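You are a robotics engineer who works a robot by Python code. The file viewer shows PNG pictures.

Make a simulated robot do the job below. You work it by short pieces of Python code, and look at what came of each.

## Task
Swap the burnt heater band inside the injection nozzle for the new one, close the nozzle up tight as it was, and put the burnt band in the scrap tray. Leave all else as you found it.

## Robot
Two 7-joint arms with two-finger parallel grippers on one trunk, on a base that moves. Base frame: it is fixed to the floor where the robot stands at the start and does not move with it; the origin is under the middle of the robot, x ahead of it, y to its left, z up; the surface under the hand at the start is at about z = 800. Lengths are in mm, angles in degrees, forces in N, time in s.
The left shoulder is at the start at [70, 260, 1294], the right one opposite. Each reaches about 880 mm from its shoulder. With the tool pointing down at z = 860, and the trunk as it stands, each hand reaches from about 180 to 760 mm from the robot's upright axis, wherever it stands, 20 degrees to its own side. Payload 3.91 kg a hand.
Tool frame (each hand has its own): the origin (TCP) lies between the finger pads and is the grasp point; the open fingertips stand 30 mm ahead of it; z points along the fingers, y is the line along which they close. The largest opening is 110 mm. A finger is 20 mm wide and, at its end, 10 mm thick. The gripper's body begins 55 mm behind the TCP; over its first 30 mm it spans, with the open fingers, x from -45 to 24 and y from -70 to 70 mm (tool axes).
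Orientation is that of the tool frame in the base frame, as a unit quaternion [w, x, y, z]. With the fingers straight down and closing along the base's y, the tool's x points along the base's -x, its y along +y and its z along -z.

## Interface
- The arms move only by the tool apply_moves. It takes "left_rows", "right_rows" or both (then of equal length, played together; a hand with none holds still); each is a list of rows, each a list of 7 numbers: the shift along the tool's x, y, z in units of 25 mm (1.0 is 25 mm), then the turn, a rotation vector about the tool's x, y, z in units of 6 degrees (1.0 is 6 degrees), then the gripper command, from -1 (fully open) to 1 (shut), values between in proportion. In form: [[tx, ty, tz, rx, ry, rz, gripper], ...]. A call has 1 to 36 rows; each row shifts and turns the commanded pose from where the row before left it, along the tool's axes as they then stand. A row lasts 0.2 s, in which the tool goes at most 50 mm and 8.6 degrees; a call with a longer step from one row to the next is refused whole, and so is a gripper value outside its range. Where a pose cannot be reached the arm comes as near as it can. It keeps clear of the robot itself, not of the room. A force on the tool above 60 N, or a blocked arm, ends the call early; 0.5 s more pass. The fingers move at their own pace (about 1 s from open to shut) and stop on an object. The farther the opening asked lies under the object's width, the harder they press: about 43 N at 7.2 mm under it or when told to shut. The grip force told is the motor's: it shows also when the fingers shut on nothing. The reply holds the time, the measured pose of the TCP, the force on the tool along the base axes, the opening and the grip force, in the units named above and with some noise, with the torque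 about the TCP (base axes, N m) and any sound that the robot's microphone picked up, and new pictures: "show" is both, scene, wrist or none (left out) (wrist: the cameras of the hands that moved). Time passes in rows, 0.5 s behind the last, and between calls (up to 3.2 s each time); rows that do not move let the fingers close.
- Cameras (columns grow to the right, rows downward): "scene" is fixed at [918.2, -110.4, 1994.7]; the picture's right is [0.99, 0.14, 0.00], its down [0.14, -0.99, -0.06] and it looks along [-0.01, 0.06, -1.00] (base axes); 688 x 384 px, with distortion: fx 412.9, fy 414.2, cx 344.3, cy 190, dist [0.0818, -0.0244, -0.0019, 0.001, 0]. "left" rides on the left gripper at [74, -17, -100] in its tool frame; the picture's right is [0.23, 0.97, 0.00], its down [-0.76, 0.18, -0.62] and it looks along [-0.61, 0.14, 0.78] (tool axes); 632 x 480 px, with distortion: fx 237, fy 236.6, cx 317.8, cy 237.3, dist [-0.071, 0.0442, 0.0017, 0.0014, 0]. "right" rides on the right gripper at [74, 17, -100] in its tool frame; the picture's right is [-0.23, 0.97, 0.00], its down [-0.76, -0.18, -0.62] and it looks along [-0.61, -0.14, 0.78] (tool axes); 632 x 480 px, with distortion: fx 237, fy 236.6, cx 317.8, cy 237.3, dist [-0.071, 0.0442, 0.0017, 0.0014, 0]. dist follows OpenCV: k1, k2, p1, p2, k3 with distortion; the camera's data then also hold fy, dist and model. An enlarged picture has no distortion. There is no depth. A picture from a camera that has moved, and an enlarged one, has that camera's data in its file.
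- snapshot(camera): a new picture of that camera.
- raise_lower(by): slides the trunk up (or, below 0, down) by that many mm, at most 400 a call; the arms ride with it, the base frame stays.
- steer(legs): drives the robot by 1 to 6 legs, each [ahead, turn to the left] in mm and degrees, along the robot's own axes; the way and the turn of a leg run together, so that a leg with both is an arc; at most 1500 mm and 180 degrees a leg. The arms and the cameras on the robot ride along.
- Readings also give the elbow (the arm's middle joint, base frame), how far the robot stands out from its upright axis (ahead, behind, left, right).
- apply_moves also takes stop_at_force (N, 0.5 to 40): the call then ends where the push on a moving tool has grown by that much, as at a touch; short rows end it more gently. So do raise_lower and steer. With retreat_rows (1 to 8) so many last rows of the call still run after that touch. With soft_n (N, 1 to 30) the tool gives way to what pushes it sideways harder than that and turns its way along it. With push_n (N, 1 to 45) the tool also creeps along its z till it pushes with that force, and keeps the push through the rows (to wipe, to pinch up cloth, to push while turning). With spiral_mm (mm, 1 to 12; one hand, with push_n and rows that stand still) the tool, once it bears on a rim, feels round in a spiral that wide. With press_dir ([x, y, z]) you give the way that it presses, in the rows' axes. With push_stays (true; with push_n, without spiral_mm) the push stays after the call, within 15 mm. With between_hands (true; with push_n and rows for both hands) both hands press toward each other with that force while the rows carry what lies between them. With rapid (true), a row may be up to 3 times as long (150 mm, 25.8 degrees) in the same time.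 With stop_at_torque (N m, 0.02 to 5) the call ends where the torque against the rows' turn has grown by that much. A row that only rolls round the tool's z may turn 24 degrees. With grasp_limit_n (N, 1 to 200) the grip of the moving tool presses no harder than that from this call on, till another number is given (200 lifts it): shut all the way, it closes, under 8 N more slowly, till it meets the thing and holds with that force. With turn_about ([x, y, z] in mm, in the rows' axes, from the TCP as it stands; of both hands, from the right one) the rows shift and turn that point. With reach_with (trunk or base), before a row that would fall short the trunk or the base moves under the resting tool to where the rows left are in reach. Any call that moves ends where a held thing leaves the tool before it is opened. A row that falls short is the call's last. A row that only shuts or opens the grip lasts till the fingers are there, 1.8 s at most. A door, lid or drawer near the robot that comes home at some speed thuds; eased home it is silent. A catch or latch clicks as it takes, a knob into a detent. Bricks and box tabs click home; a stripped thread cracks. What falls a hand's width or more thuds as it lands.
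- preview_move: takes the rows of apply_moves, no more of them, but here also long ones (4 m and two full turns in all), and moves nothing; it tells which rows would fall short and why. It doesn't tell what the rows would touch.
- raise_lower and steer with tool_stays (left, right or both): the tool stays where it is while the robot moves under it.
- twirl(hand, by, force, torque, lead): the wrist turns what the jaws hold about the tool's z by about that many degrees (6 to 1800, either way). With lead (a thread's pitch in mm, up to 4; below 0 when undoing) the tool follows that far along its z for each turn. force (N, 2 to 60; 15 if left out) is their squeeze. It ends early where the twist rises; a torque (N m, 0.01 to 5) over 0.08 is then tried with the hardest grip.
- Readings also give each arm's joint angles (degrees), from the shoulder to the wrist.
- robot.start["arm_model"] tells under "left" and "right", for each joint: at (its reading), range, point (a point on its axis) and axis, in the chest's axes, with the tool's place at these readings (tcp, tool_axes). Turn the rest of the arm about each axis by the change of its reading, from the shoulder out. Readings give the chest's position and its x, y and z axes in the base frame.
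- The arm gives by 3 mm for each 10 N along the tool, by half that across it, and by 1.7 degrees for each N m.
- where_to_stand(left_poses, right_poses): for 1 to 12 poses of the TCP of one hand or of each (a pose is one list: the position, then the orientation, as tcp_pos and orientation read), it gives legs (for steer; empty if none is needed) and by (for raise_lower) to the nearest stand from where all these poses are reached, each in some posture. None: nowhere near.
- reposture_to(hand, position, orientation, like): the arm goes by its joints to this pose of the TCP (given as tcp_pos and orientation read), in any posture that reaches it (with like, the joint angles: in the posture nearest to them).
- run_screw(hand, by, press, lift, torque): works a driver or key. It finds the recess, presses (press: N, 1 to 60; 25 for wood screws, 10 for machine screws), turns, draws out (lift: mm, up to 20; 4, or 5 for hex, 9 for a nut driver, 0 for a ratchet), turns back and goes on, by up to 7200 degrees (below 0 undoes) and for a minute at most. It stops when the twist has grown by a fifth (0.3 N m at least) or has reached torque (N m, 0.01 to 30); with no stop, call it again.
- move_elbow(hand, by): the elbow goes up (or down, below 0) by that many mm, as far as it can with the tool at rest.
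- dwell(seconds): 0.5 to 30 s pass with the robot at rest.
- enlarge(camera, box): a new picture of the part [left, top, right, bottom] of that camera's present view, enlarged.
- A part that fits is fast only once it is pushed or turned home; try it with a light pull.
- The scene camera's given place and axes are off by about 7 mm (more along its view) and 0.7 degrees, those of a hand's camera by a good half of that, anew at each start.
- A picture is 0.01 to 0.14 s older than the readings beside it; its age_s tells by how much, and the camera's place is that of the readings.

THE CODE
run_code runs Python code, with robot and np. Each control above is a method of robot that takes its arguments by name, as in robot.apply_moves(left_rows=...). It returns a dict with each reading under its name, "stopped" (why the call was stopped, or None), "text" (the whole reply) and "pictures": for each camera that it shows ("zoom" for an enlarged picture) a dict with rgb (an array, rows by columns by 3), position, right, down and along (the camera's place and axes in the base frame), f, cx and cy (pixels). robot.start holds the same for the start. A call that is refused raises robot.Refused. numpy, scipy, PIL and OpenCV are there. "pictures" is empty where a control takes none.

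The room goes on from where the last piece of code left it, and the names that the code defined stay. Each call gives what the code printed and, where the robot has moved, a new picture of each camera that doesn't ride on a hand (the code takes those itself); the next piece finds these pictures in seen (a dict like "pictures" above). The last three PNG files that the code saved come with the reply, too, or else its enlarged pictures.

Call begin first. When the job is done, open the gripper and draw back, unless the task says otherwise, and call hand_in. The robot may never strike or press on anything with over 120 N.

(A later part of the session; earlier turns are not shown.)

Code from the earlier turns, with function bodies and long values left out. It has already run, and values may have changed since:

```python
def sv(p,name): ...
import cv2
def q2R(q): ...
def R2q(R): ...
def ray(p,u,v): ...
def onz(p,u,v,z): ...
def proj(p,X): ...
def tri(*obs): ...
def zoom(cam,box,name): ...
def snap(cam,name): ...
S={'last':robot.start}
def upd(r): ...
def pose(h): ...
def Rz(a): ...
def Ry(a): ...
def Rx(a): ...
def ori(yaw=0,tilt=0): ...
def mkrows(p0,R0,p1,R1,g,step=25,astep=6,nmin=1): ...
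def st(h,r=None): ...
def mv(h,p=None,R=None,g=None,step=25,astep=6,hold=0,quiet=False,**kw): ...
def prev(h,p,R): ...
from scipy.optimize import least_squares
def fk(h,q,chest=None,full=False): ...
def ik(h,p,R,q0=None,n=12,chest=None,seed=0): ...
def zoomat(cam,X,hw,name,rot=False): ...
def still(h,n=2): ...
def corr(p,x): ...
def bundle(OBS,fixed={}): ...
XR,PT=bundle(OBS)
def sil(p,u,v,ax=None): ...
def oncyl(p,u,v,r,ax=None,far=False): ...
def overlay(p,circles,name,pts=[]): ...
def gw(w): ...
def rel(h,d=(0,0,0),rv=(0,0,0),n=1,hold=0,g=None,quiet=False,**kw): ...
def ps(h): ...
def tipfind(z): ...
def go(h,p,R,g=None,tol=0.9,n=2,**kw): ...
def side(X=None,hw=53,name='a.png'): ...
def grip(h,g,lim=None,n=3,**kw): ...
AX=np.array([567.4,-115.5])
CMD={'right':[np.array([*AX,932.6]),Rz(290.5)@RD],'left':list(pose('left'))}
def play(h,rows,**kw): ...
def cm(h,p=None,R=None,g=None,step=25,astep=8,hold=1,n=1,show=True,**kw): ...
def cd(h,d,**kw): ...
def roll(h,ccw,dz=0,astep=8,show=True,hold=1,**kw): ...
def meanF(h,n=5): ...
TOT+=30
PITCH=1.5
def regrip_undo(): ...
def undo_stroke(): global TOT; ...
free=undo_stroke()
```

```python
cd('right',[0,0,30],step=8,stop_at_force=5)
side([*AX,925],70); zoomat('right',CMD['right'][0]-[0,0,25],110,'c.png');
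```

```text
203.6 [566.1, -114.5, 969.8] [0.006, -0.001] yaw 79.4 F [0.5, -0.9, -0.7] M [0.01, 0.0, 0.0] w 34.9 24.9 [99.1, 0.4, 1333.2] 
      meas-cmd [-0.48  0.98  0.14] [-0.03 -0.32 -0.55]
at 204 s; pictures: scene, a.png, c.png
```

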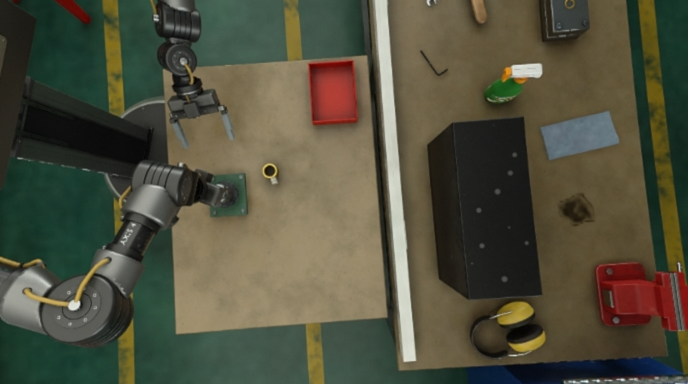

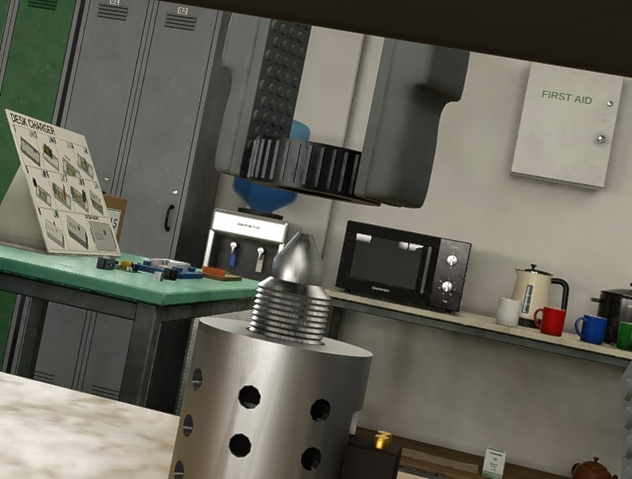

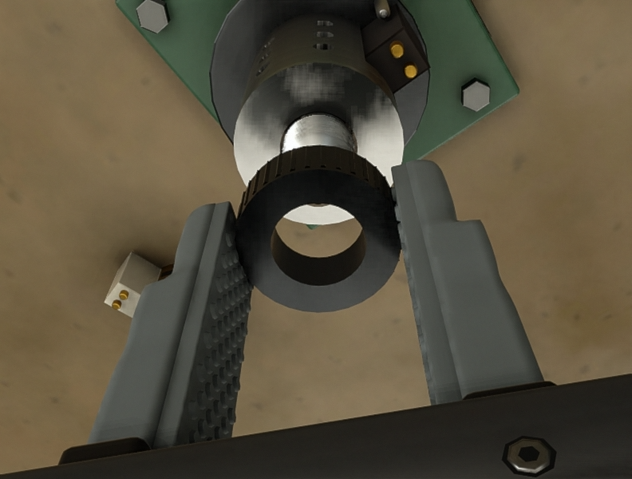

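```python
NUTREF=robot.enlarge(camera='right',box=[250,110,410,230])['pictures']['zoom']; sv(NUTREF,'nutref.png')
cm('right',[570,-270,970],ori(80,0))
cm('right',[570,-270,845])
r=cd('right',[0,0,-25],step=2,stop_at_force=4); print(meanF('right'))
side([570,-270,815],53); zoomat('right',[570,-270,810],110,'c.png');
```

```text
205.7 [568.7, -270.2, 969.8] [0.006, -0.001] yaw 79.4 F [-0.3, 0.8, -1.1] M [0.0, 0.03, 0.01] w 34.9 25.0 [98.7, 0.3, 1324.0] 
      meas-cmd [-1.3 -0.2 -0.2] [-0.03 -0.32 -0.55]
207.3 [569.1, -269.0, 844.3] [0.006, -0.001] yaw 79.4 F [-0.1, 0.2, -0.5] M [0.0, 0.0, 0.03] w 34.9 25.5 [98.4, -0.8, 1314.2] 
      meas-cmd [-0.9  1.  -0.7] [-0.03 -0.32 -0.55]
   >> stopped in row 10 (right hand): the force on the tool changed by as much as was asked; the commanded pose now lies on the row's line, as far along as the tool got
209.8 [569.5, -269.2, 830.0] [0.006, -0.001] yaw 79.4 F [0.2, -0.8, 0.7] M [0.0, 0.02, 0.0] w 34.9 24.5 [98.5, -0.6, 1314.2] stopped in row 10 (right hand): the force on the tool changed by as much as was asked; the commanded pose now lies on the row's line, as far along as the tool got
      meas-cmd [0. 0. 0.] [0. 0. 0.]
[ 0.14 -0.03  0.4 ]
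at 211 s; pictures: scene, nutref.png, a.png, c.png
```

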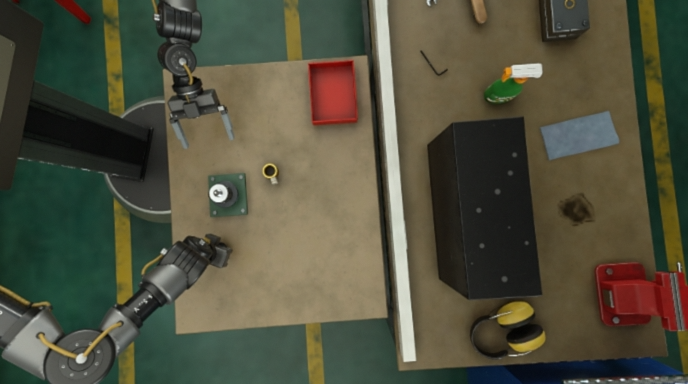

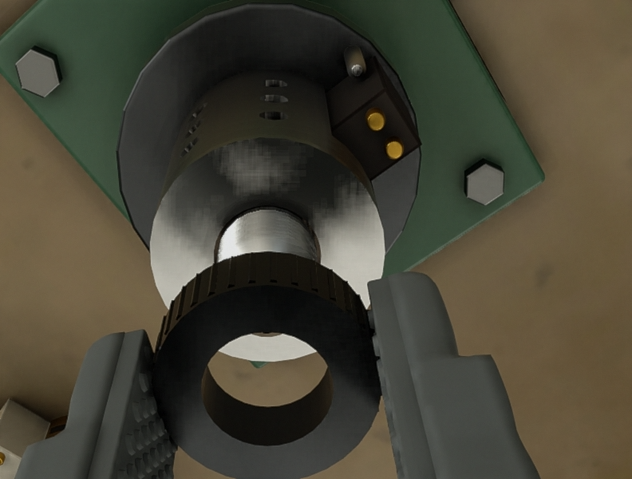

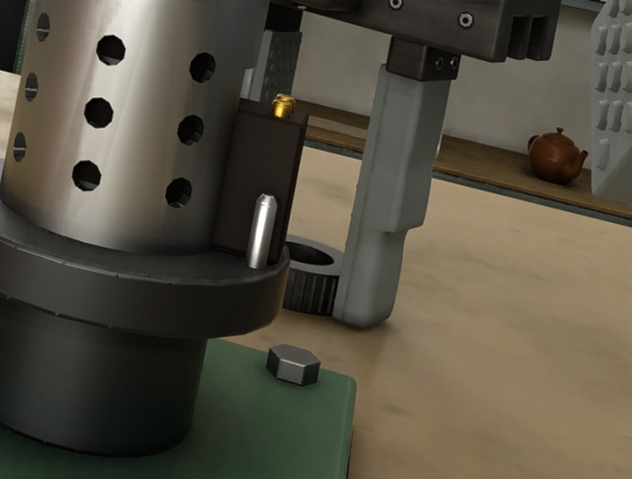

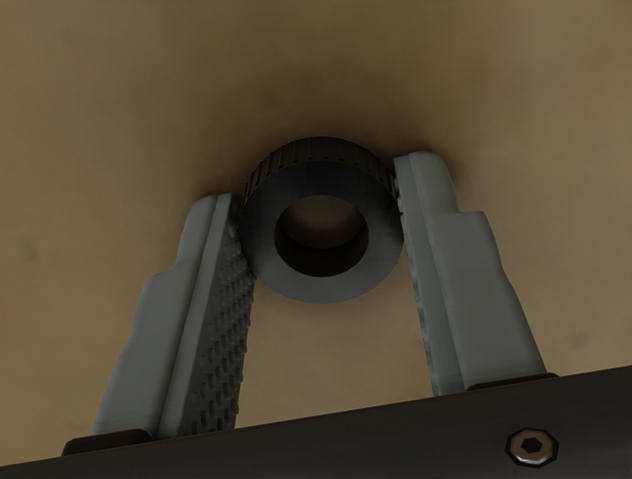

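```python
NUTP=CMD['right'][0].copy()
grip('right',gw(56),n=2)
cd('right',[0,0,40]); zN=zoomat('right',[*NUTP[:2],810],80,'b.png'); print(onz(corr(zN,XR),316,240,811))
cm('right',[570,-270,980])
AX=np.array([567.2,-115.3])
cm('right',[*AX,980],ori(40,0),g=gw(66))
cm('right',[*AX,910],step=10,stop_at_force=5)
side([*AX,890],70); zoomat('right',[*AX,890],110,'c.png');
```

```text
212.2 [569.7, -269.2, 829.8] [0.006, -0.001] yaw 79.4 F [-0.4, 0.1, -0.6] M [0.01, 0.03, 0.0] w 55.9 0.1 [98.7, -0.7, 1314.2] 
213.0 [569.1, -271.0, 870.7] [0.006, -0.001] yaw 79.4 F [-0.3, 0.0, -0.3] M [0.01, -0.03, 0.0] w 55.9 0.0 [97.7, -0.6, 1306.2] 
      meas-cmd [-0.4 -1.8  0.7] [0. 0. 0.]
[ 569.88 -270.04  811.  ]
214.4 [570.5, -270.2, 981.1] [0.006, -0.001] yaw 79.4 F [-0.3, -0.2, -0.1] M [0.01, -0.02, 0.04] w 55.9 0.1 [97.9, -0.6, 1306.2] 
      meas-cmd [ 0.5 -0.2  1.1] [0. 0. 0.]
216.5 [568.0, -117.9, 979.6] [-0.005, -0.004] yaw 39.9 F [0.6, 0.7, -0.9] M [0.0, -0.03, -0.02] w 65.8 0.0 [99.3, -0.6, 1300.8] 
      meas-cmd [ 0.8 -2.6 -0.4] [-0.23  0.28 -0.12]
219.7 [567.1, -115.0, 909.9] [-0.002, -0.005] yaw 40.0 F [0.2, -0.1, 0.5] M [0.0, -0.03, 0.04] w 65.8 0.0 [98.4, -0.7, 1295.3] 
      meas-cmd [-0.1  0.3 -0.1] [-0.29  0.14 -0.01]
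at 220 s; pictures: scene, b.png, a.png, c.png
```

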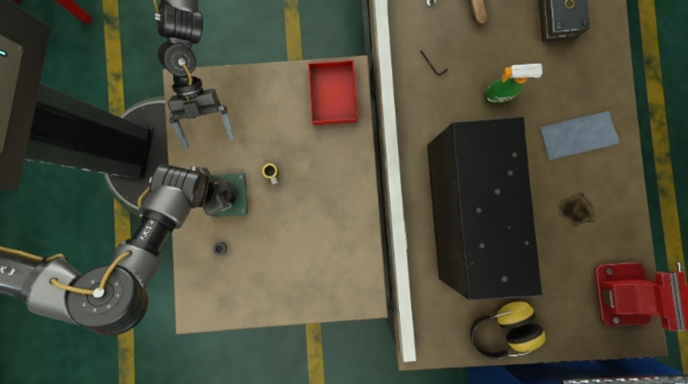

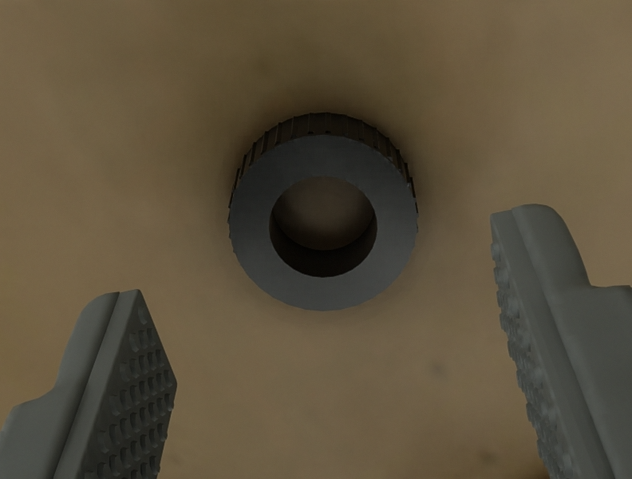

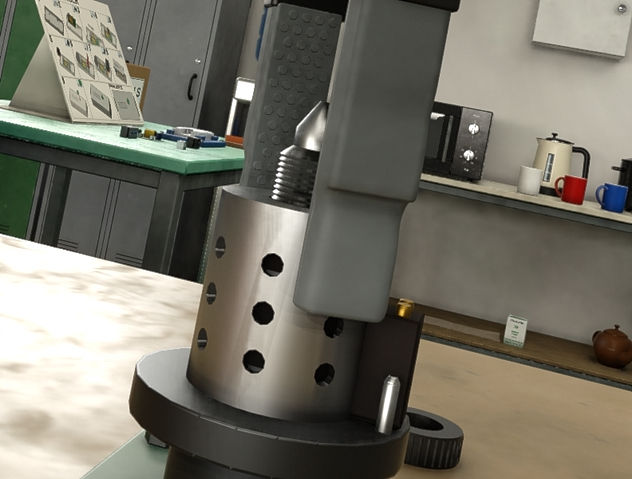

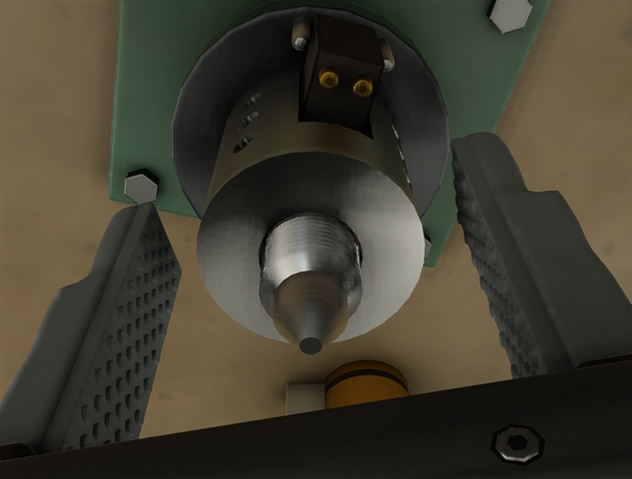

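```python
def fix(name,box=[220,60,440,227]):
    z=robot.enlarge(camera='right',box=box)['pictures']['zoom']; sv(z,name); return z
grip('right',1,20,n=2); print(meanF('right'))
SH0=fix('sh0.png'); SHP=[CMD['right'][0].copy(),CMD['right'][1].copy()]
cd('right',[0,0,12],step=3,stop_at_force=8); print(meanF('right'))
side([*AX,890],70); fix('c.png');
```

```text
221.5 [567.4, -115.1, 909.5] [-0.002, -0.005] yaw 40.0 F [-0.4, -0.2, 1.5] M [-0.01, 0.0, -0.01] w 46.4 16.4 [98.2, -0.7, 1295.3] 
[-0.41 -0.19  0.31]
223.8 [567.7, -114.1, 922.0] [-0.002, -0.005] yaw 40.0 F [-0.2, -0.6, -1.5] M [0.04, -0.02, 0.0] w 46.4 17.0 [98.4, -0.7, 1295.3] 
      meas-cmd [0.5 1.2 0. ] [-0.29  0.14 -0.01]
[-0.1  -0.03 -1.33]
at 225 s; pictures: scene, sh0.png, a.png, c.png
```

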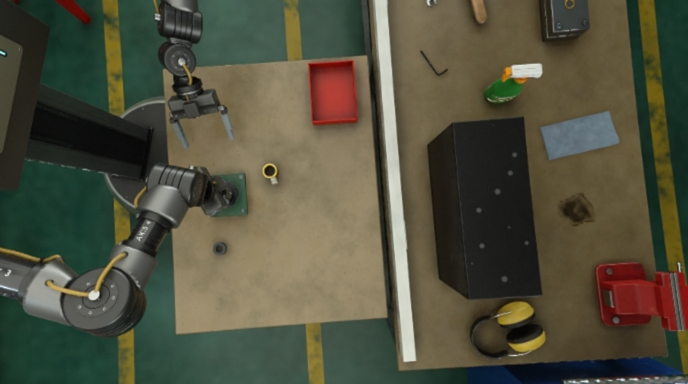

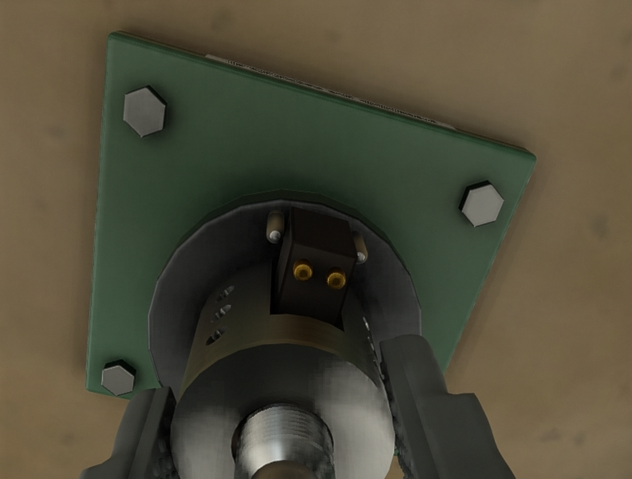

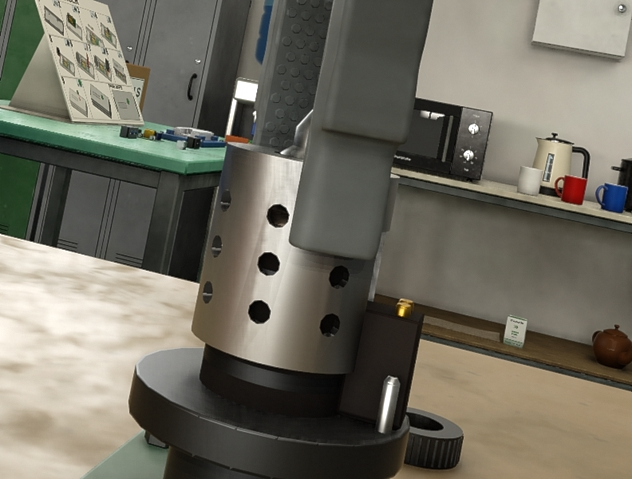

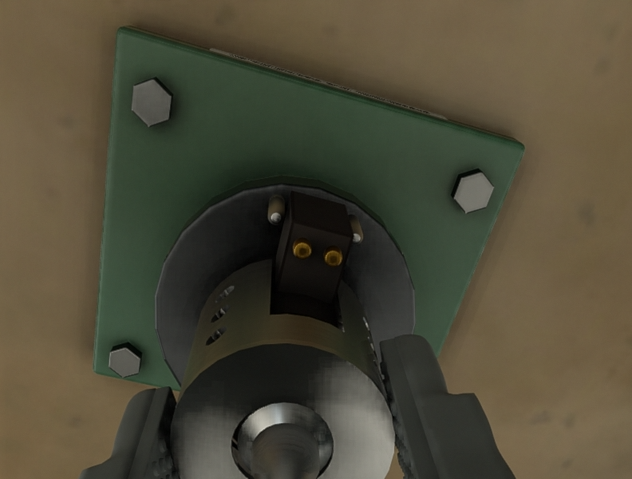

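```python
SHREF={}
for dz in [20,20,20,15]:
    r=cd('right',[0,0,dz],step=4,stop_at_force=8)
    k=int(round(CMD['right'][0][2])); SHREF[k]=(fix('shr%d.png'%k),side([*AX,905],80,'shl%d.png'%k),pose('right'))
    if r['stopped']: break
side([*AX,900],80); fix('c.png');
```

```text
226.3 [568.3, -116.0, 941.7] [-0.002, -0.005] yaw 39.9 F [-1.0, -0.9, -1.8] M [0.0, 0.0, 0.02] w 46.4 16.7 [98.4, -0.7, 1295.3] 
      meas-cmd [ 1.1 -0.7 -0.3] [-0.29  0.14 -0.12]
227.7 [568.4, -115.8, 963.3] [-0.005, -0.004] yaw 40.0 F [0.1, -0.1, -1.2] M [-0.01, -0.01, -0.01] w 46.4 16.1 [98.4, -0.7, 1295.3] 
      meas-cmd [ 1.2 -0.5  1.3] [-0.23  0.28 -0.01]
229.1 [568.6, -115.8, 983.2] [-0.005, -0.004] yaw 40.0 F [0.3, -0.5, -0.9] M [0.02, 0.01, -0.04] w 46.4 17.3 [99.8, -0.5, 1300.8] 
      meas-cmd [ 1.4 -0.5  1.2] [-0.23  0.28 -0.01]
230.7 [568.2, -115.1, 997.7] [-0.002, -0.005] yaw 40.0 F [-0.5, -0.5, -1.9] M [0.01, 0.01, 0.0] w 46.4 16.6 [99.8, -0.6, 1300.8] 
      meas-cmd [1.  0.2 0.7] [-0.29  0.14 -0.01]
at 231 s; pictures: scene, shl997.png, a.png, c.png
```

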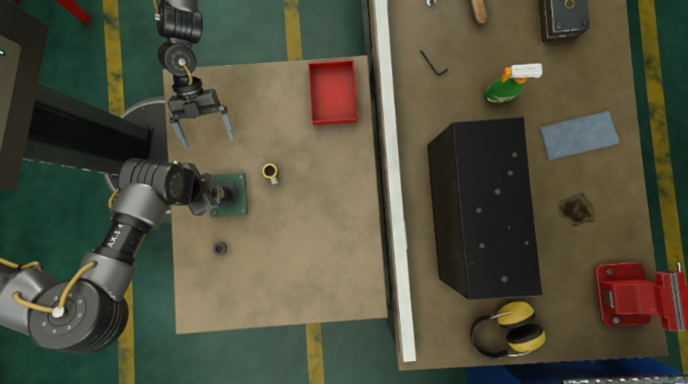

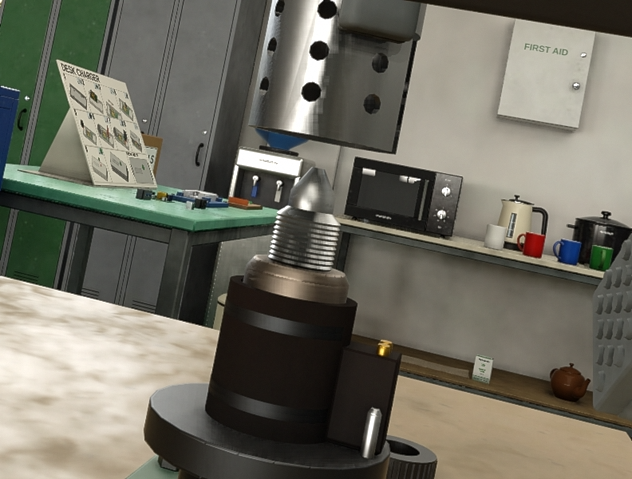

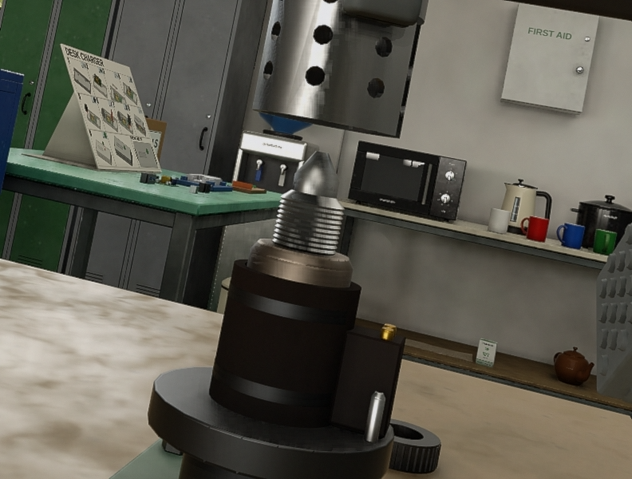

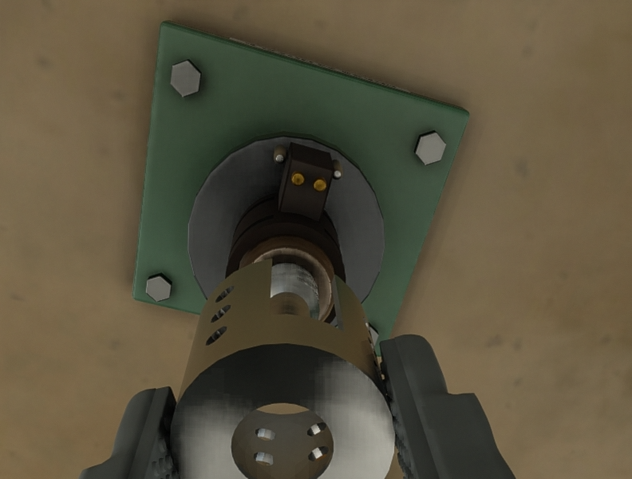

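```python
cm('right',[660,-235,997])
cm('right',[660,-235,872])
r=cd('right',[0,0,-22],step=2,stop_at_force=4); print(meanF('right'))
fix('c.png');
```

```text
232.7 [662.8, -233.8, 996.5] [0.005, -0.002] yaw 39.8 F [-0.2, 0.1, -1.5] M [-0.02, 0.0, 0.0] w 46.4 16.8 [99.7, -0.3, 1300.8] 
      meas-cmd [ 2.8  1.2 -0.5] [-0.14 -0.29 -0.23]
234.2 [661.3, -234.2, 871.5] [0.001, -0.002] yaw 40.0 F [-0.3, -0.3, -1.4] M [-0.01, 0.01, 0.02] w 46.4 16.5 [99.7, -0.6, 1300.8] 
      meas-cmd [ 1.3  0.8 -0.5] [-0.11 -0.04 -0.01]
   >> stopped in row 9 (right hand): the force on the tool changed by as much as was asked; the commanded pose now lies on the row's line, as far along as the tool got
236.4 [661.1, -234.5, 860.5] [0.001, -0.002] yaw 40.0 F [-0.1, -0.7, -1.0] M [-0.02, 0.02, -0.02] w 46.4 16.6 [99.7, -0.5, 1300.7] stopped in row 9 (right hand): the force on the tool changed by as much as was asked; the commanded pose now lies on the row's line, as far along as the tool got
      meas-cmd [0. 0. 0.] [0. 0. 0.]
[-0.22 -0.11  0.48]
at 238 s; pictures: scene, c.png
```

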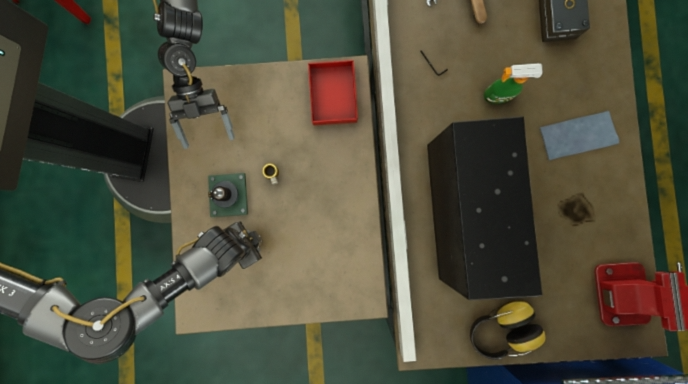

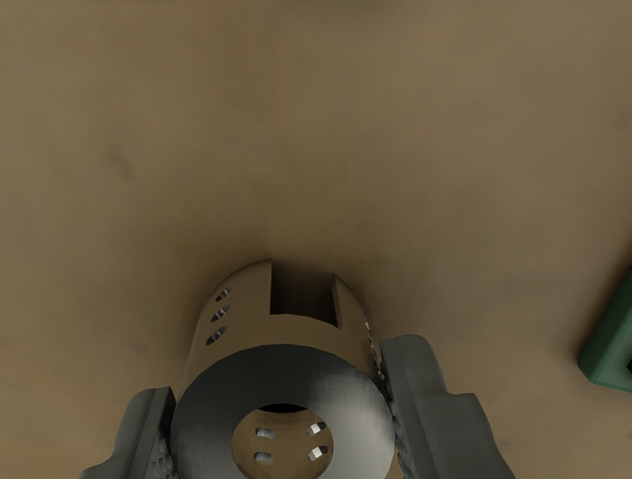

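```python
SHPARK=[CMD['right'][0].copy(),CMD['right'][1].copy()]
grip('right',gw(66),n=2); SH1=fix('sh1.png')
cd('right',[0,0,120])
cm('right',[*AX,980],ori(40,0),g=gw(58))
B_up=zoomat('right',[*AX,880],70,'b.png')
cm('right',[*AX,899],step=10,stop_at_force=5)
side([*AX,885],70); fix('c.png');
```

```text
238.5 [661.2, -234.5, 860.3] [0.001, -0.002] yaw 40.0 F [-0.1, -0.4, 0.6] M [-0.05, 0.0, 0.01] w 66.5 0.1 [99.7, -0.6, 1300.8] 
240.0 [659.2, -235.9, 979.8] [0.003, -0.003] yaw 40.0 F [-0.5, 0.2, 0.3] M [0.02, -0.01, 0.01] w 66.5 0.1 [99.6, -0.4, 1300.8] 
      meas-cmd [-1.9 -1.4 -0.7] [-0.07 -0.15  0.  ]
242.0 [566.5, -116.4, 979.7] [0.002, 0.001] yaw 39.9 F [-0.7, -1.0, -0.4] M [-0.01, 0.0, 0.01] w 58.6 0.0 [98.7, -0.9, 1295.4] 
      meas-cmd [-0.7 -1.1 -0.3] [ 0.04 -0.11 -0.12]
245.7 [565.9, -115.5, 898.4] [0.0, 0.0] yaw 40.0 F [0.0, -0.7, 0.7] M [-0.01, -0.03, -0.03] w 58.6 0.0 [98.7, -0.8, 1299.4] 
      meas-cmd [-1.3 -0.2 -0.6] [ 0.   -0.   -0.01]
at 246 s; pictures: scene, b.png, a.png, c.png
```

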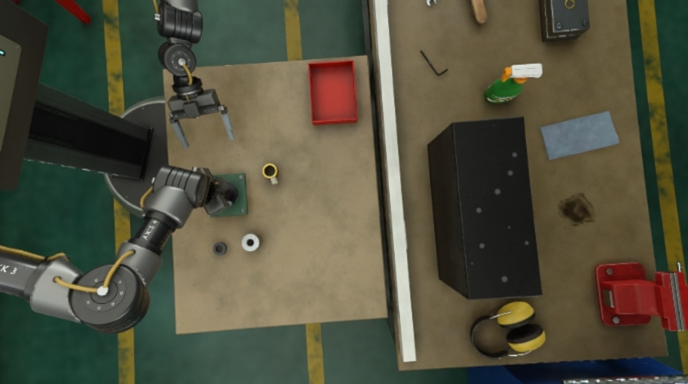

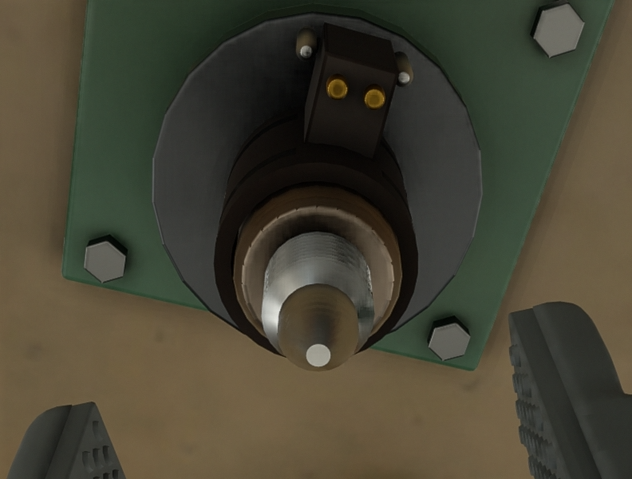

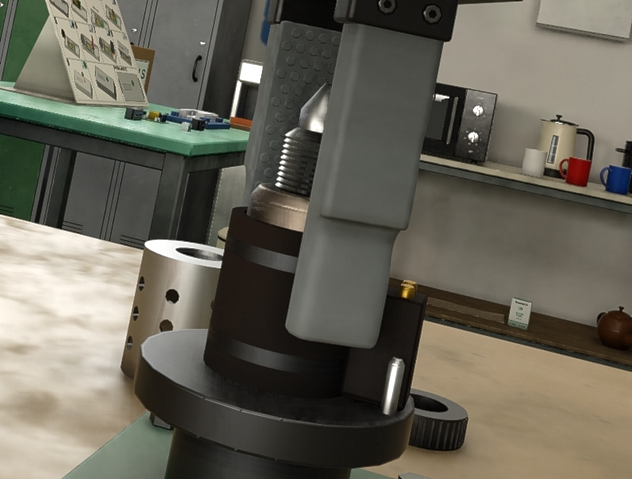

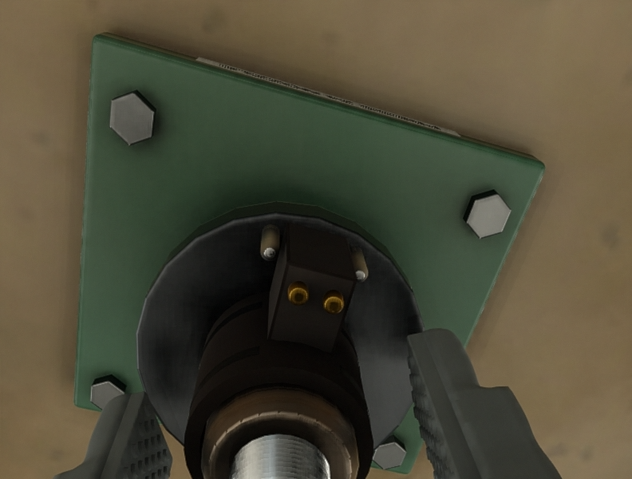

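```python
BOX=[220,90,440,257]
grip('right',1,20,n=2); print(meanF('right'))
BREF={899:(fix('br899.png',BOX),side([*AX,895],80,'bl899.png'),pose('right'))}
for dz in [8,12,30,35]:
    r=cd('right',[0,0,dz],step=4,stop_at_force=10); print(meanF('right',3))
    k=int(round(CMD['right'][0][2])); BREF[k]=(fix('br%d.png'%k,BOX),side([*AX,905],80,'bl%d.png'%k),pose('right'))
    if r['stopped']: break
sv(BREF[899][0],'b.png')
side([*AX,905],90); fix('c.png',BOX);
```

```text
247.4 [565.9, -115.5, 898.2] [-0.002, -0.001] yaw 40.0 F [-0.2, 0.3, 0.9] M [-0.02, 0.02, -0.01] w 39.1 17.0 [98.7, -0.8, 1299.4] 
[-0.2  -0.05 -0.06]
249.5 [566.3, -115.0, 907.2] [-0.002, -0.001] yaw 40.0 F [0.8, 0.9, -2.3] M [0.0, 0.01, 0.01] w 38.9 21.0 [99.0, -1.0, 1299.4] 
      meas-cmd [-0.9  0.3  0.2] [-0.04  0.11 -0.01]
[-0.39  0.02 -0.9 ]
251.2 [567.1, -115.4, 918.4] [-0.002, -0.001] yaw 40.0 F [-0.3, -0.1, -0.2] M [0.0, -0.03, 0.01] w 38.9 21.2 [98.7, -0.9, 1299.4] 
      meas-cmd [-0.1 -0.1 -0.6] [-0.04  0.11 -0.01]
[ 0.16  0.13 -0.85]
254.0 [567.2, -116.0, 949.7] [-0.002, -0.001] yaw 40.0 F [0.5, -0.4, -1.3] M [0.0, 0.01, 0.0] w 38.9 20.4 [98.7, -0.9, 1299.4] 
      meas-cmd [ 0.  -0.7  0.7] [-0.04  0.11 -0.01]
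[-0.05  0.03 -0.81]
257.2 [567.1, -113.9, 985.4] [-0.002, -0.001] yaw 40.0 F [-0.2, 0.9, 0.2] M [0.0, -0.02, 0.03] w 38.9 21.4 [99.2, -0.2, 1302.7] 
      meas-cmd [-0.1  1.4  1.4] [-0.04  0.11 -0.01]
[ 0.08 -0.11 -0.91]
at 258 s; pictures: scene, b.png, a.png, c.png
```

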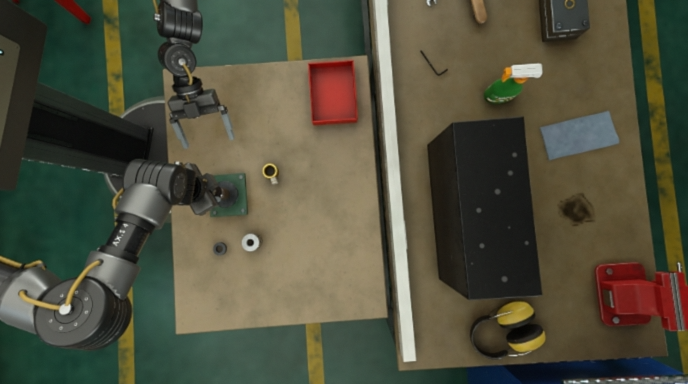

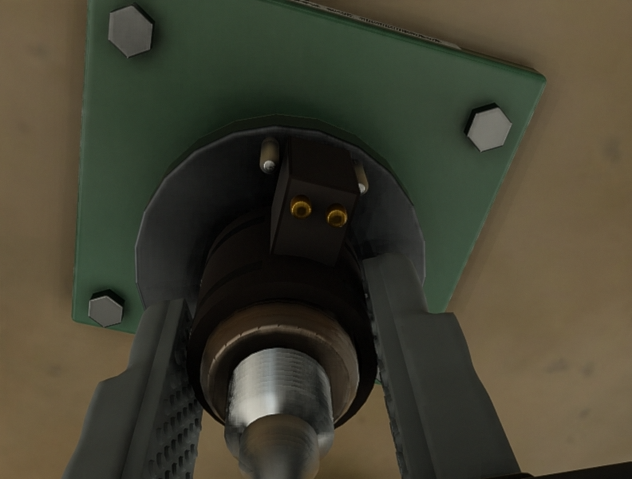

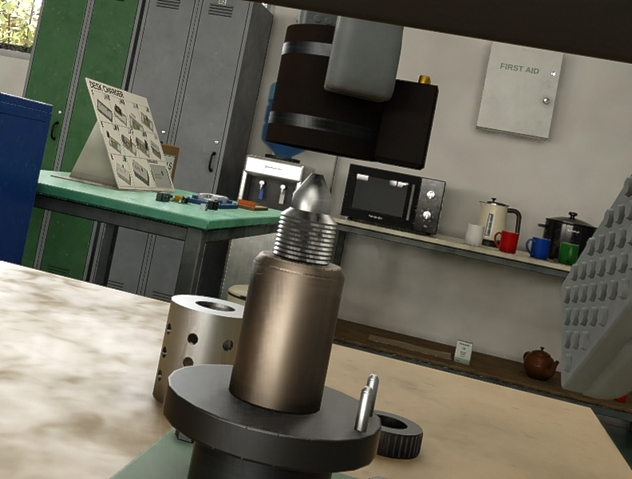

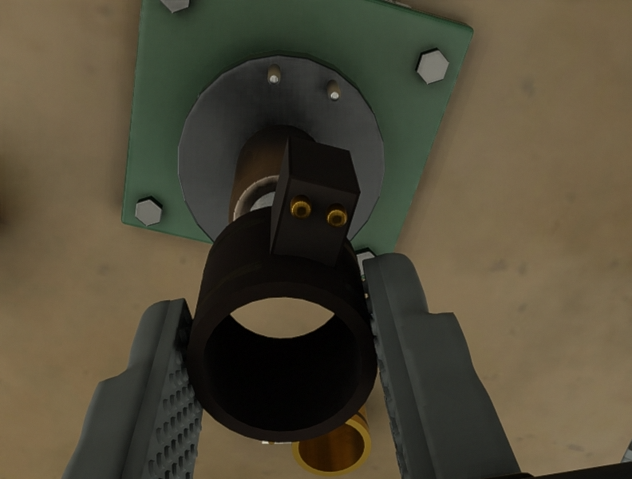

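```python
cm('right',[620,-350,984])
cm('right',[620,-350,862])
r=cd('right',[0,0,-22],step=2,stop_at_force=4); print(meanF('right'))
OLDPARK=[CMD['right'][0].copy(),CMD['right'][1].copy()]
fix('c.png',BOX);
```

```text
260.5 [619.1, -350.0, 984.3] [-0.002, -0.001] yaw 40.0 F [-0.6, 0.5, -0.9] M [-0.01, -0.01, 0.01] w 38.9 21.1 [99.6, -0.0, 1292.9] 
      meas-cmd [-0.9  0.   0.3] [-0.04  0.11 -0.01]
262.0 [620.0, -350.9, 862.4] [0.001, -0.002] yaw 40.0 F [0.0, -0.4, -0.8] M [-0.01, 0.01, 0.02] w 38.9 21.1 [98.6, 0.2, 1295.4] 
      meas-cmd [ 0.  -0.9  0.4] [-0.11 -0.04 -0.01]
   >> stopped in row 9 (right hand): the force on the tool changed by as much as was asked; the commanded pose now lies on the row's line, as far along as the tool got
264.4 [620.1, -349.2, 848.8] [0.001, -0.002] yaw 40.0 F [0.3, 0.6, 0.1] M [-0.05, -0.01, 0.01] w 38.9 21.2 [98.9, 0.3, 1295.4] stopped in row 9 (right hand): the force on the tool changed by as much as was asked; the commanded pose now lies on the row's line, as far along as the tool got
      meas-cmd [0. 0. 0.] [0. 0. 0.]
[ 0.45 -0.07  0.57]
at 265 s; pictures: scene, c.png
```

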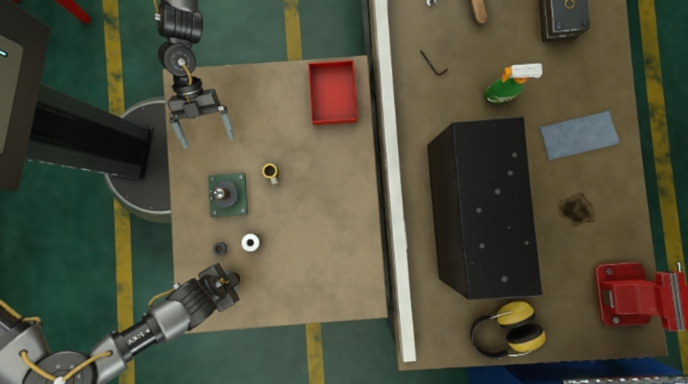

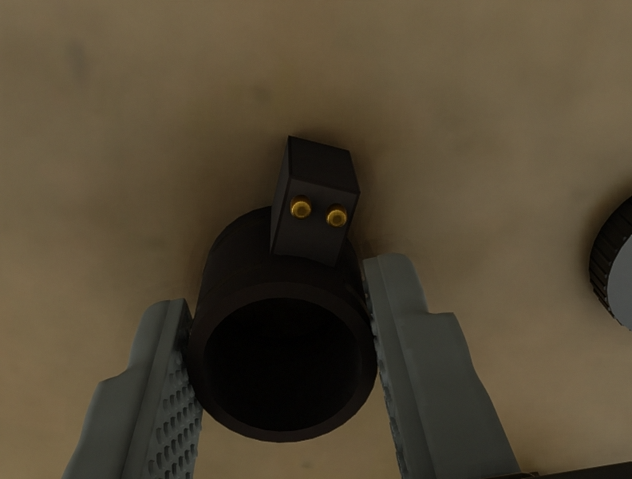

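```python
grip('right',gw(58),n=2)
cd('right',[0,0,45]); OLDUP=fix('b.png',BOX); OLDUPP=pose('right')
cd('right',[0,0,80])
cm('right',[680,-180,985],ori(85,0))
cm('right',[675,-33,975],ori(127,0))
cm('right',[675,-33,894])
NEWUP=fix('c.png',BOX)
```

```text
266.2 [619.3, -351.3, 847.6] [-0.002, -0.001] yaw 40.0 F [-0.6, 0.4, 1.0] M [0.02, 0.01, 0.0] w 58.1 0.0 [99.0, 0.3, 1295.4] 
267.0 [619.4, -349.3, 893.7] [0.001, -0.002] yaw 39.9 F [-0.7, 0.2, 0.3] M [-0.01, -0.04, -0.02] w 58.1 0.2 [98.7, 0.3, 1295.4] 
      meas-cmd [-0.7 -0.1 -0.1] [-0.   -0.   -0.11]
268.4 [620.3, -349.7, 973.6] [-0.001, -0.003] yaw 40.0 F [0.6, 0.6, -0.5] M [0.01, 0.01, -0.01] w 58.1 0.0 [101.0, 0.4, 1294.3] 
      meas-cmd [ 0.2 -0.5 -0.2] [-0.04  0.11 -0.  ]
270.7 [679.2, -181.1, 984.2] [-0.006, 0.0] yaw 85.1 F [-0.5, 0.3, -0.1] M [0.05, -0.03, -0.01] w 58.1 0.0 [98.8, -0.5, 1292.0] 
      meas-cmd [-0.8 -1.1 -0.8] [0.01 0.32 0.06]
272.6 [675.1, -35.8, 973.5] [-0.007, 0.004] yaw 127.0 F [0.1, 0.0, 0.2] M [-0.01, -0.01, 0.0] w 58.1 0.0 [99.4, -0.7, 1292.5] 
      meas-cmd [ 0.1 -2.8 -1.5] [0.2  0.41 0.02]
274.1 [675.2, -33.7, 894.5] [-0.003, 0.004] yaw 127.0 F [-0.8, 0.1, -0.4] M [-0.03, -0.05, 0.02] w 58.1 0.0 [98.1, 0.5, 1296.0] 
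      meas-cmd [ 0.2 -0.7  0.5] [0.2  0.15 0.02]
at 274 s; pictures: scene, b.png, c.png
```

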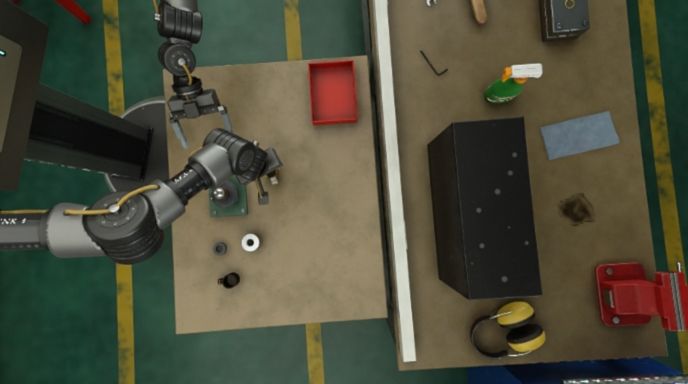

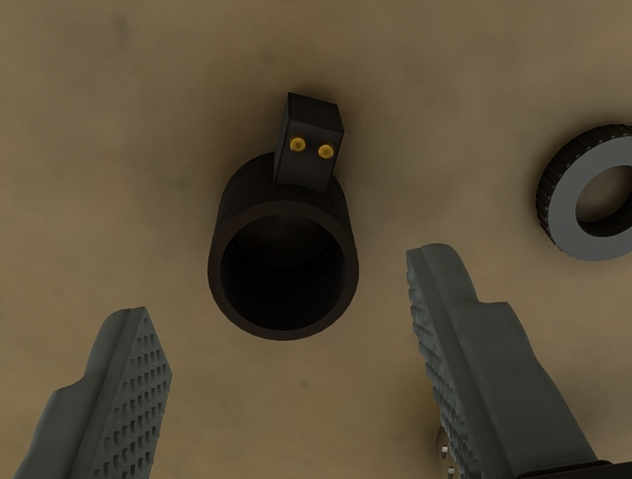

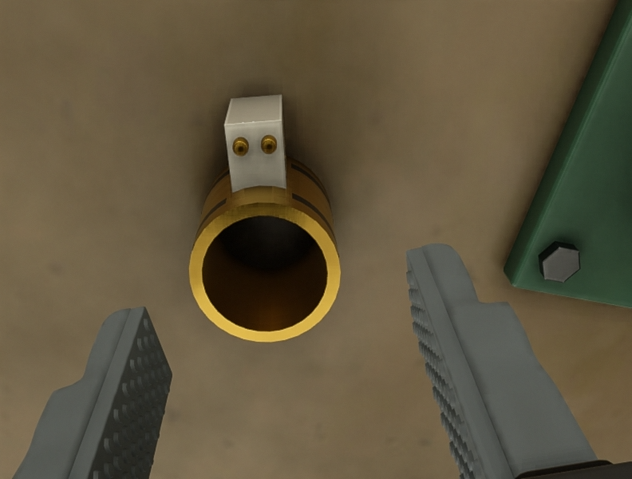

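```python
def bandpose(z,ring,screws,zb=800):
    q=corr(z,XR)
    P=np.array([onz(q,u,v,zb+40)[:2] for u,v in ring])
    s=least_squares(lambda x:np.linalg.norm(P-x[:2],axis=1)-x[2],[*P.mean(0),19]).x
    sc=np.array([onz(q,u,v,zb+31)[:2] for u,v in screws]); m=sc.mean(0)-s[:2]
    return s,np.degrees(np.arctan2(m[1],m[0]))%360,np.linalg.norm(m)
o=bandpose(OLDUP,[(208,270),(358,270),(283,340),(283,201)],[(297,144),(326,151)]); print(o,OLDUPP[0])
n=bandpose(NEWUP,[(189,272),(341,272),(265,342),(265,203)],[(240,146),(269,144)]); print(n,pose('right')[0])
```

```text
(array([ 617.96, -350.14,   18.92]), np.float64(193.48132125480038), np.float64(29.185573150194507)) [ 619.4 -349.3  893.7]
(array([678.  , -30.82,  19.15]), np.float64(298.1816476198063), np.float64(29.665871927530628)) [675.2 -33.7 894.5]
at 274 s; pictures: none, as the robot has not moved
```

```python
cm('right',CMD['right'][0]+[1.8,4.2,0],ori(144.7,0))
NEWUP=fix('b.png',BOX)
cm('right',[*CMD['right'][0][:2],848.8],step=8,stop_at_force=5)
fix('c.png',BOX);
```

```text
275.2 [676.1, -29.1, 893.4] [-0.004, -0.001] yaw 144.7 F [0.5, -0.3, -0.1] M [-0.04, 0.02, -0.02] w 58.1 0.0 [98.6, 1.4, 1291.8] 
      meas-cmd [-0.7 -0.3 -0.6] [-0.04  0.25  0.02]
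277.4 [677.5, -29.4, 848.7] [-0.006, -0.0] yaw 144.6 F [-0.8, 0.8, 0.3] M [0.01, 0.02, 0.01] w 58.1 0.1 [100.2, 0.6, 1290.5] 
      meas-cmd [ 0.7 -0.6 -0.1] [-0.    0.36 -0.08]
at 277 s; pictures: scene, b.png, c.png
```

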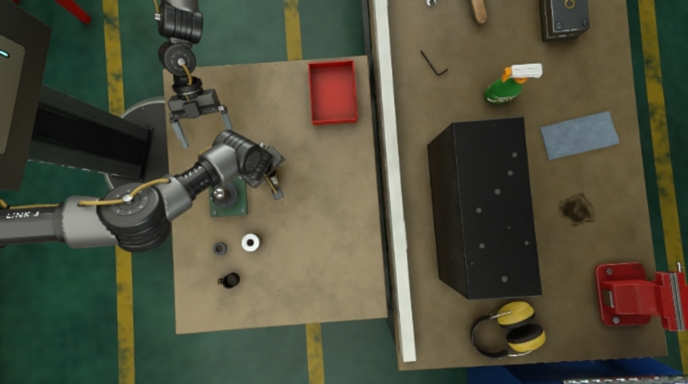

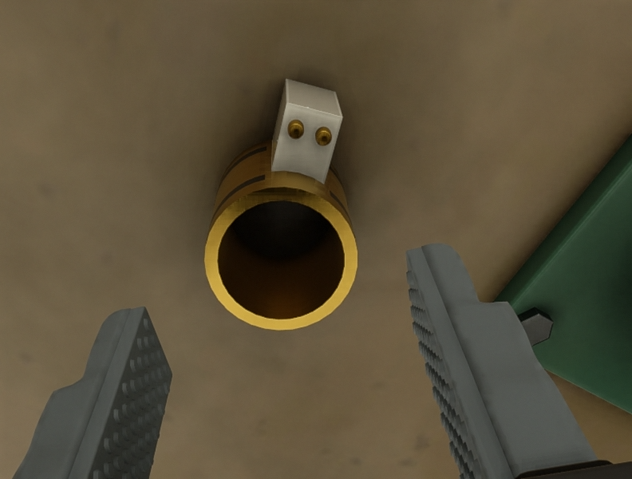

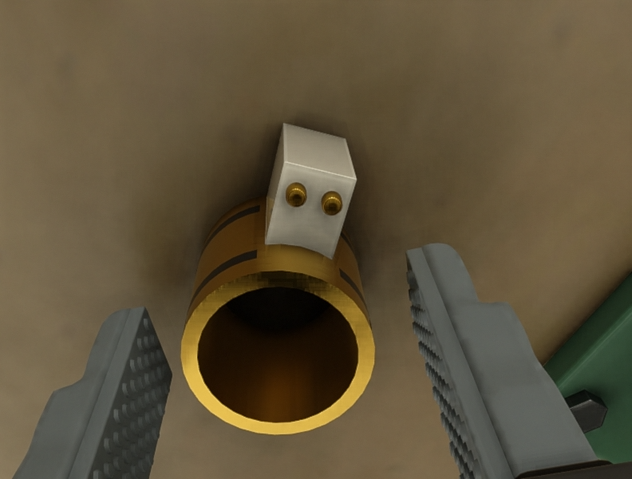

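```python
R=CMD['right'][1]
cd('right',R[:,0]*1.8-R[:,1]*0.6)
grip('right',1,20,n=2); print(meanF('right'))
fix('b.png',BOX)
cd('right',[0,0,25],step=6); print(meanF('right'))
NEWIN=fix('c.png',BOX);
```

```text
277.9 [678.8, -29.8, 848.7] [-0.006, -0.0] yaw 144.6 F [-0.9, -0.5, 0.1] M [-0.01, 0.0, 0.0] w 58.1 0.0 [100.2, 0.6, 1290.5] 
      meas-cmd [ 0.18 -0.45 -0.1 ] [-0.    0.36 -0.08]
279.6 [678.8, -29.3, 848.4] [-0.008, 0.002] yaw 144.6 F [-0.1, -0.5, 0.1] M [-0.01, -0.01, -0.01] w 38.9 16.6 [100.1, 0.6, 1290.5] 
[ 0.31  0.   -0.07]
282.1 [678.6, -29.9, 874.0] [-0.008, 0.002] yaw 144.6 F [0.0, -1.1, -0.9] M [0.02, 0.01, -0.03] w 38.9 16.0 [100.1, 0.5, 1290.5] 
      meas-cmd [-0.02 -0.55  0.2 ] [ 0.14  0.44 -0.08]
[ 0.19  0.19 -0.83]
at 283 s; pictures: scene, b.png, c.png
```

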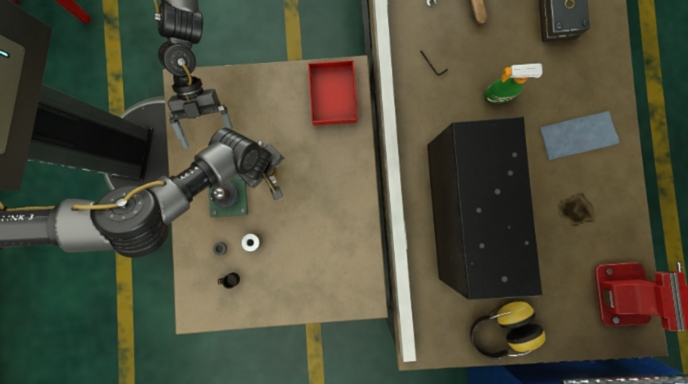

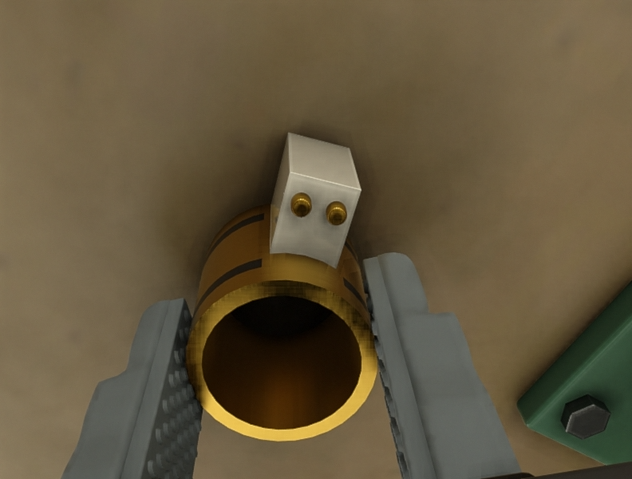

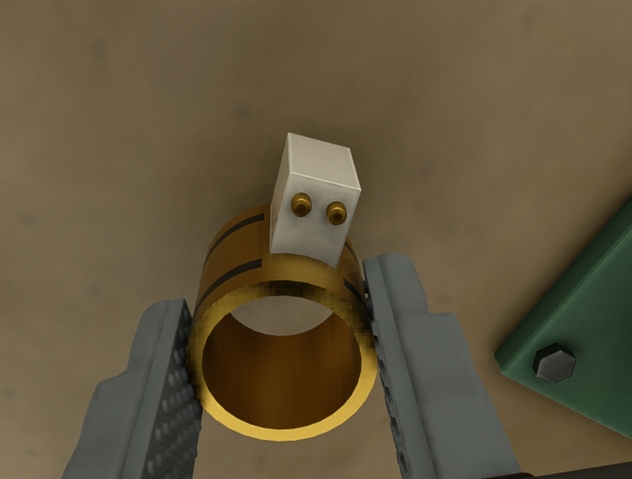

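```python
def match(ref,cur,uv,h=22,s=30):
    a=cv2.cvtColor(ref['rgb'],cv2.COLOR_RGB2GRAY).astype(np.float32); b=cv2.cvtColor(cur['rgb'],cv2.COLOR_RGB2GRAY).astype(np.float32)
    a=cv2.GaussianBlur(a,(0,0),1);b=cv2.GaussianBlur(b,(0,0),1)
    u,v=int(uv[0]),int(uv[1]); H,W=a.shape
    t0,l0=max(0,v-h),max(0,u-h); T=a[t0:v+h,l0:u+h]
    t1,l1=max(0,v-h-s),max(0,u-h-s); I=b[t1:v+h+s,l1:u+h+s]
    m=cv2.matchTemplate(I,T,cv2.TM_CCOEFF_NORMED); y,x=np.unravel_index(m.argmax(),m.shape)
    dx=dy=0
    if 0<x<m.shape[1]-1: dx=0.5*(m[y,x-1]-m[y,x+1])/(m[y,x-1]-2*m[y,x]+m[y,x+1])
    if 0<y<m.shape[0]-1: dy=0.5*(m[y-1,x]-m[y+1,x])/(m[y-1,x]-2*m[y,x]+m[y+1,x])
    return np.array([uv[0]+l1+x+dx-l0,uv[1]+t1+y+dy-t0]),float(m.max())
def offs(ref,cur,keys='ABD'):
    q=corr(ref,XR); out=[]
    for k in keys:
        uv=proj(q,PT[k])[0]
        if not(15<uv[0]<617 and 12<uv[1]<465): continue
        w,sc=match(ref,cur,uv)
        d=onz(q,*w,PT[k][2])-PT[k]; print('  ',k,uv,w-uv,round(sc,2),'move hand by',d[:2])
cm('right',[*CMD['right'][0][:2],990])
cm('right',[*AX,990],ori(40,0))
cm('right',[*AX,984])
z=fix('c.png',BOX); offs(BREF[984][0],z)
side([*AX,905],80); sv(BREF[984][1],'b.png')
```

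```text
284.8 [678.4, -29.6, 990.7] [-0.003, 0.003] yaw 144.6 F [0.7, 0.0, -1.0] M [0.03, 0.0, 0.03] w 38.9 16.9 [100.5, 0.6, 1290.5] 
      meas-cmd [-0.22 -0.25  0.7 ] [ 0.18  0.18 -0.08]
288.5 [567.5, -117.0, 989.7] [-0.005, 0.002] yaw 40.1 F [1.0, 0.5, -0.9] M [-0.03, -0.01, -0.03] w 38.9 16.9 [100.2, 0.1, 1286.5] 
      meas-cmd [ 0.3 -1.7 -0.3] [0.14 0.29 0.13]
289.2 [567.6, -115.7, 985.0] [-0.005, 0.002] yaw 40.2 F [-0.2, 0.9, -1.6] M [-0.01, -0.02, 0.02] w 38.9 16.7 [100.0, 0.0, 1286.5] 
      meas-cmd [ 0.4 -0.4  1. ] [0.14 0.29 0.24]
   B [434.68  65.  ] [2.25 2.29] 1.0 move hand by [0.25 1.14]
   D [150.27 210.51] [1.72 1.49] 0.99 move hand by [0.29 0.84]
at 289 s; pictures: scene, c.png, a.png, b.png
```

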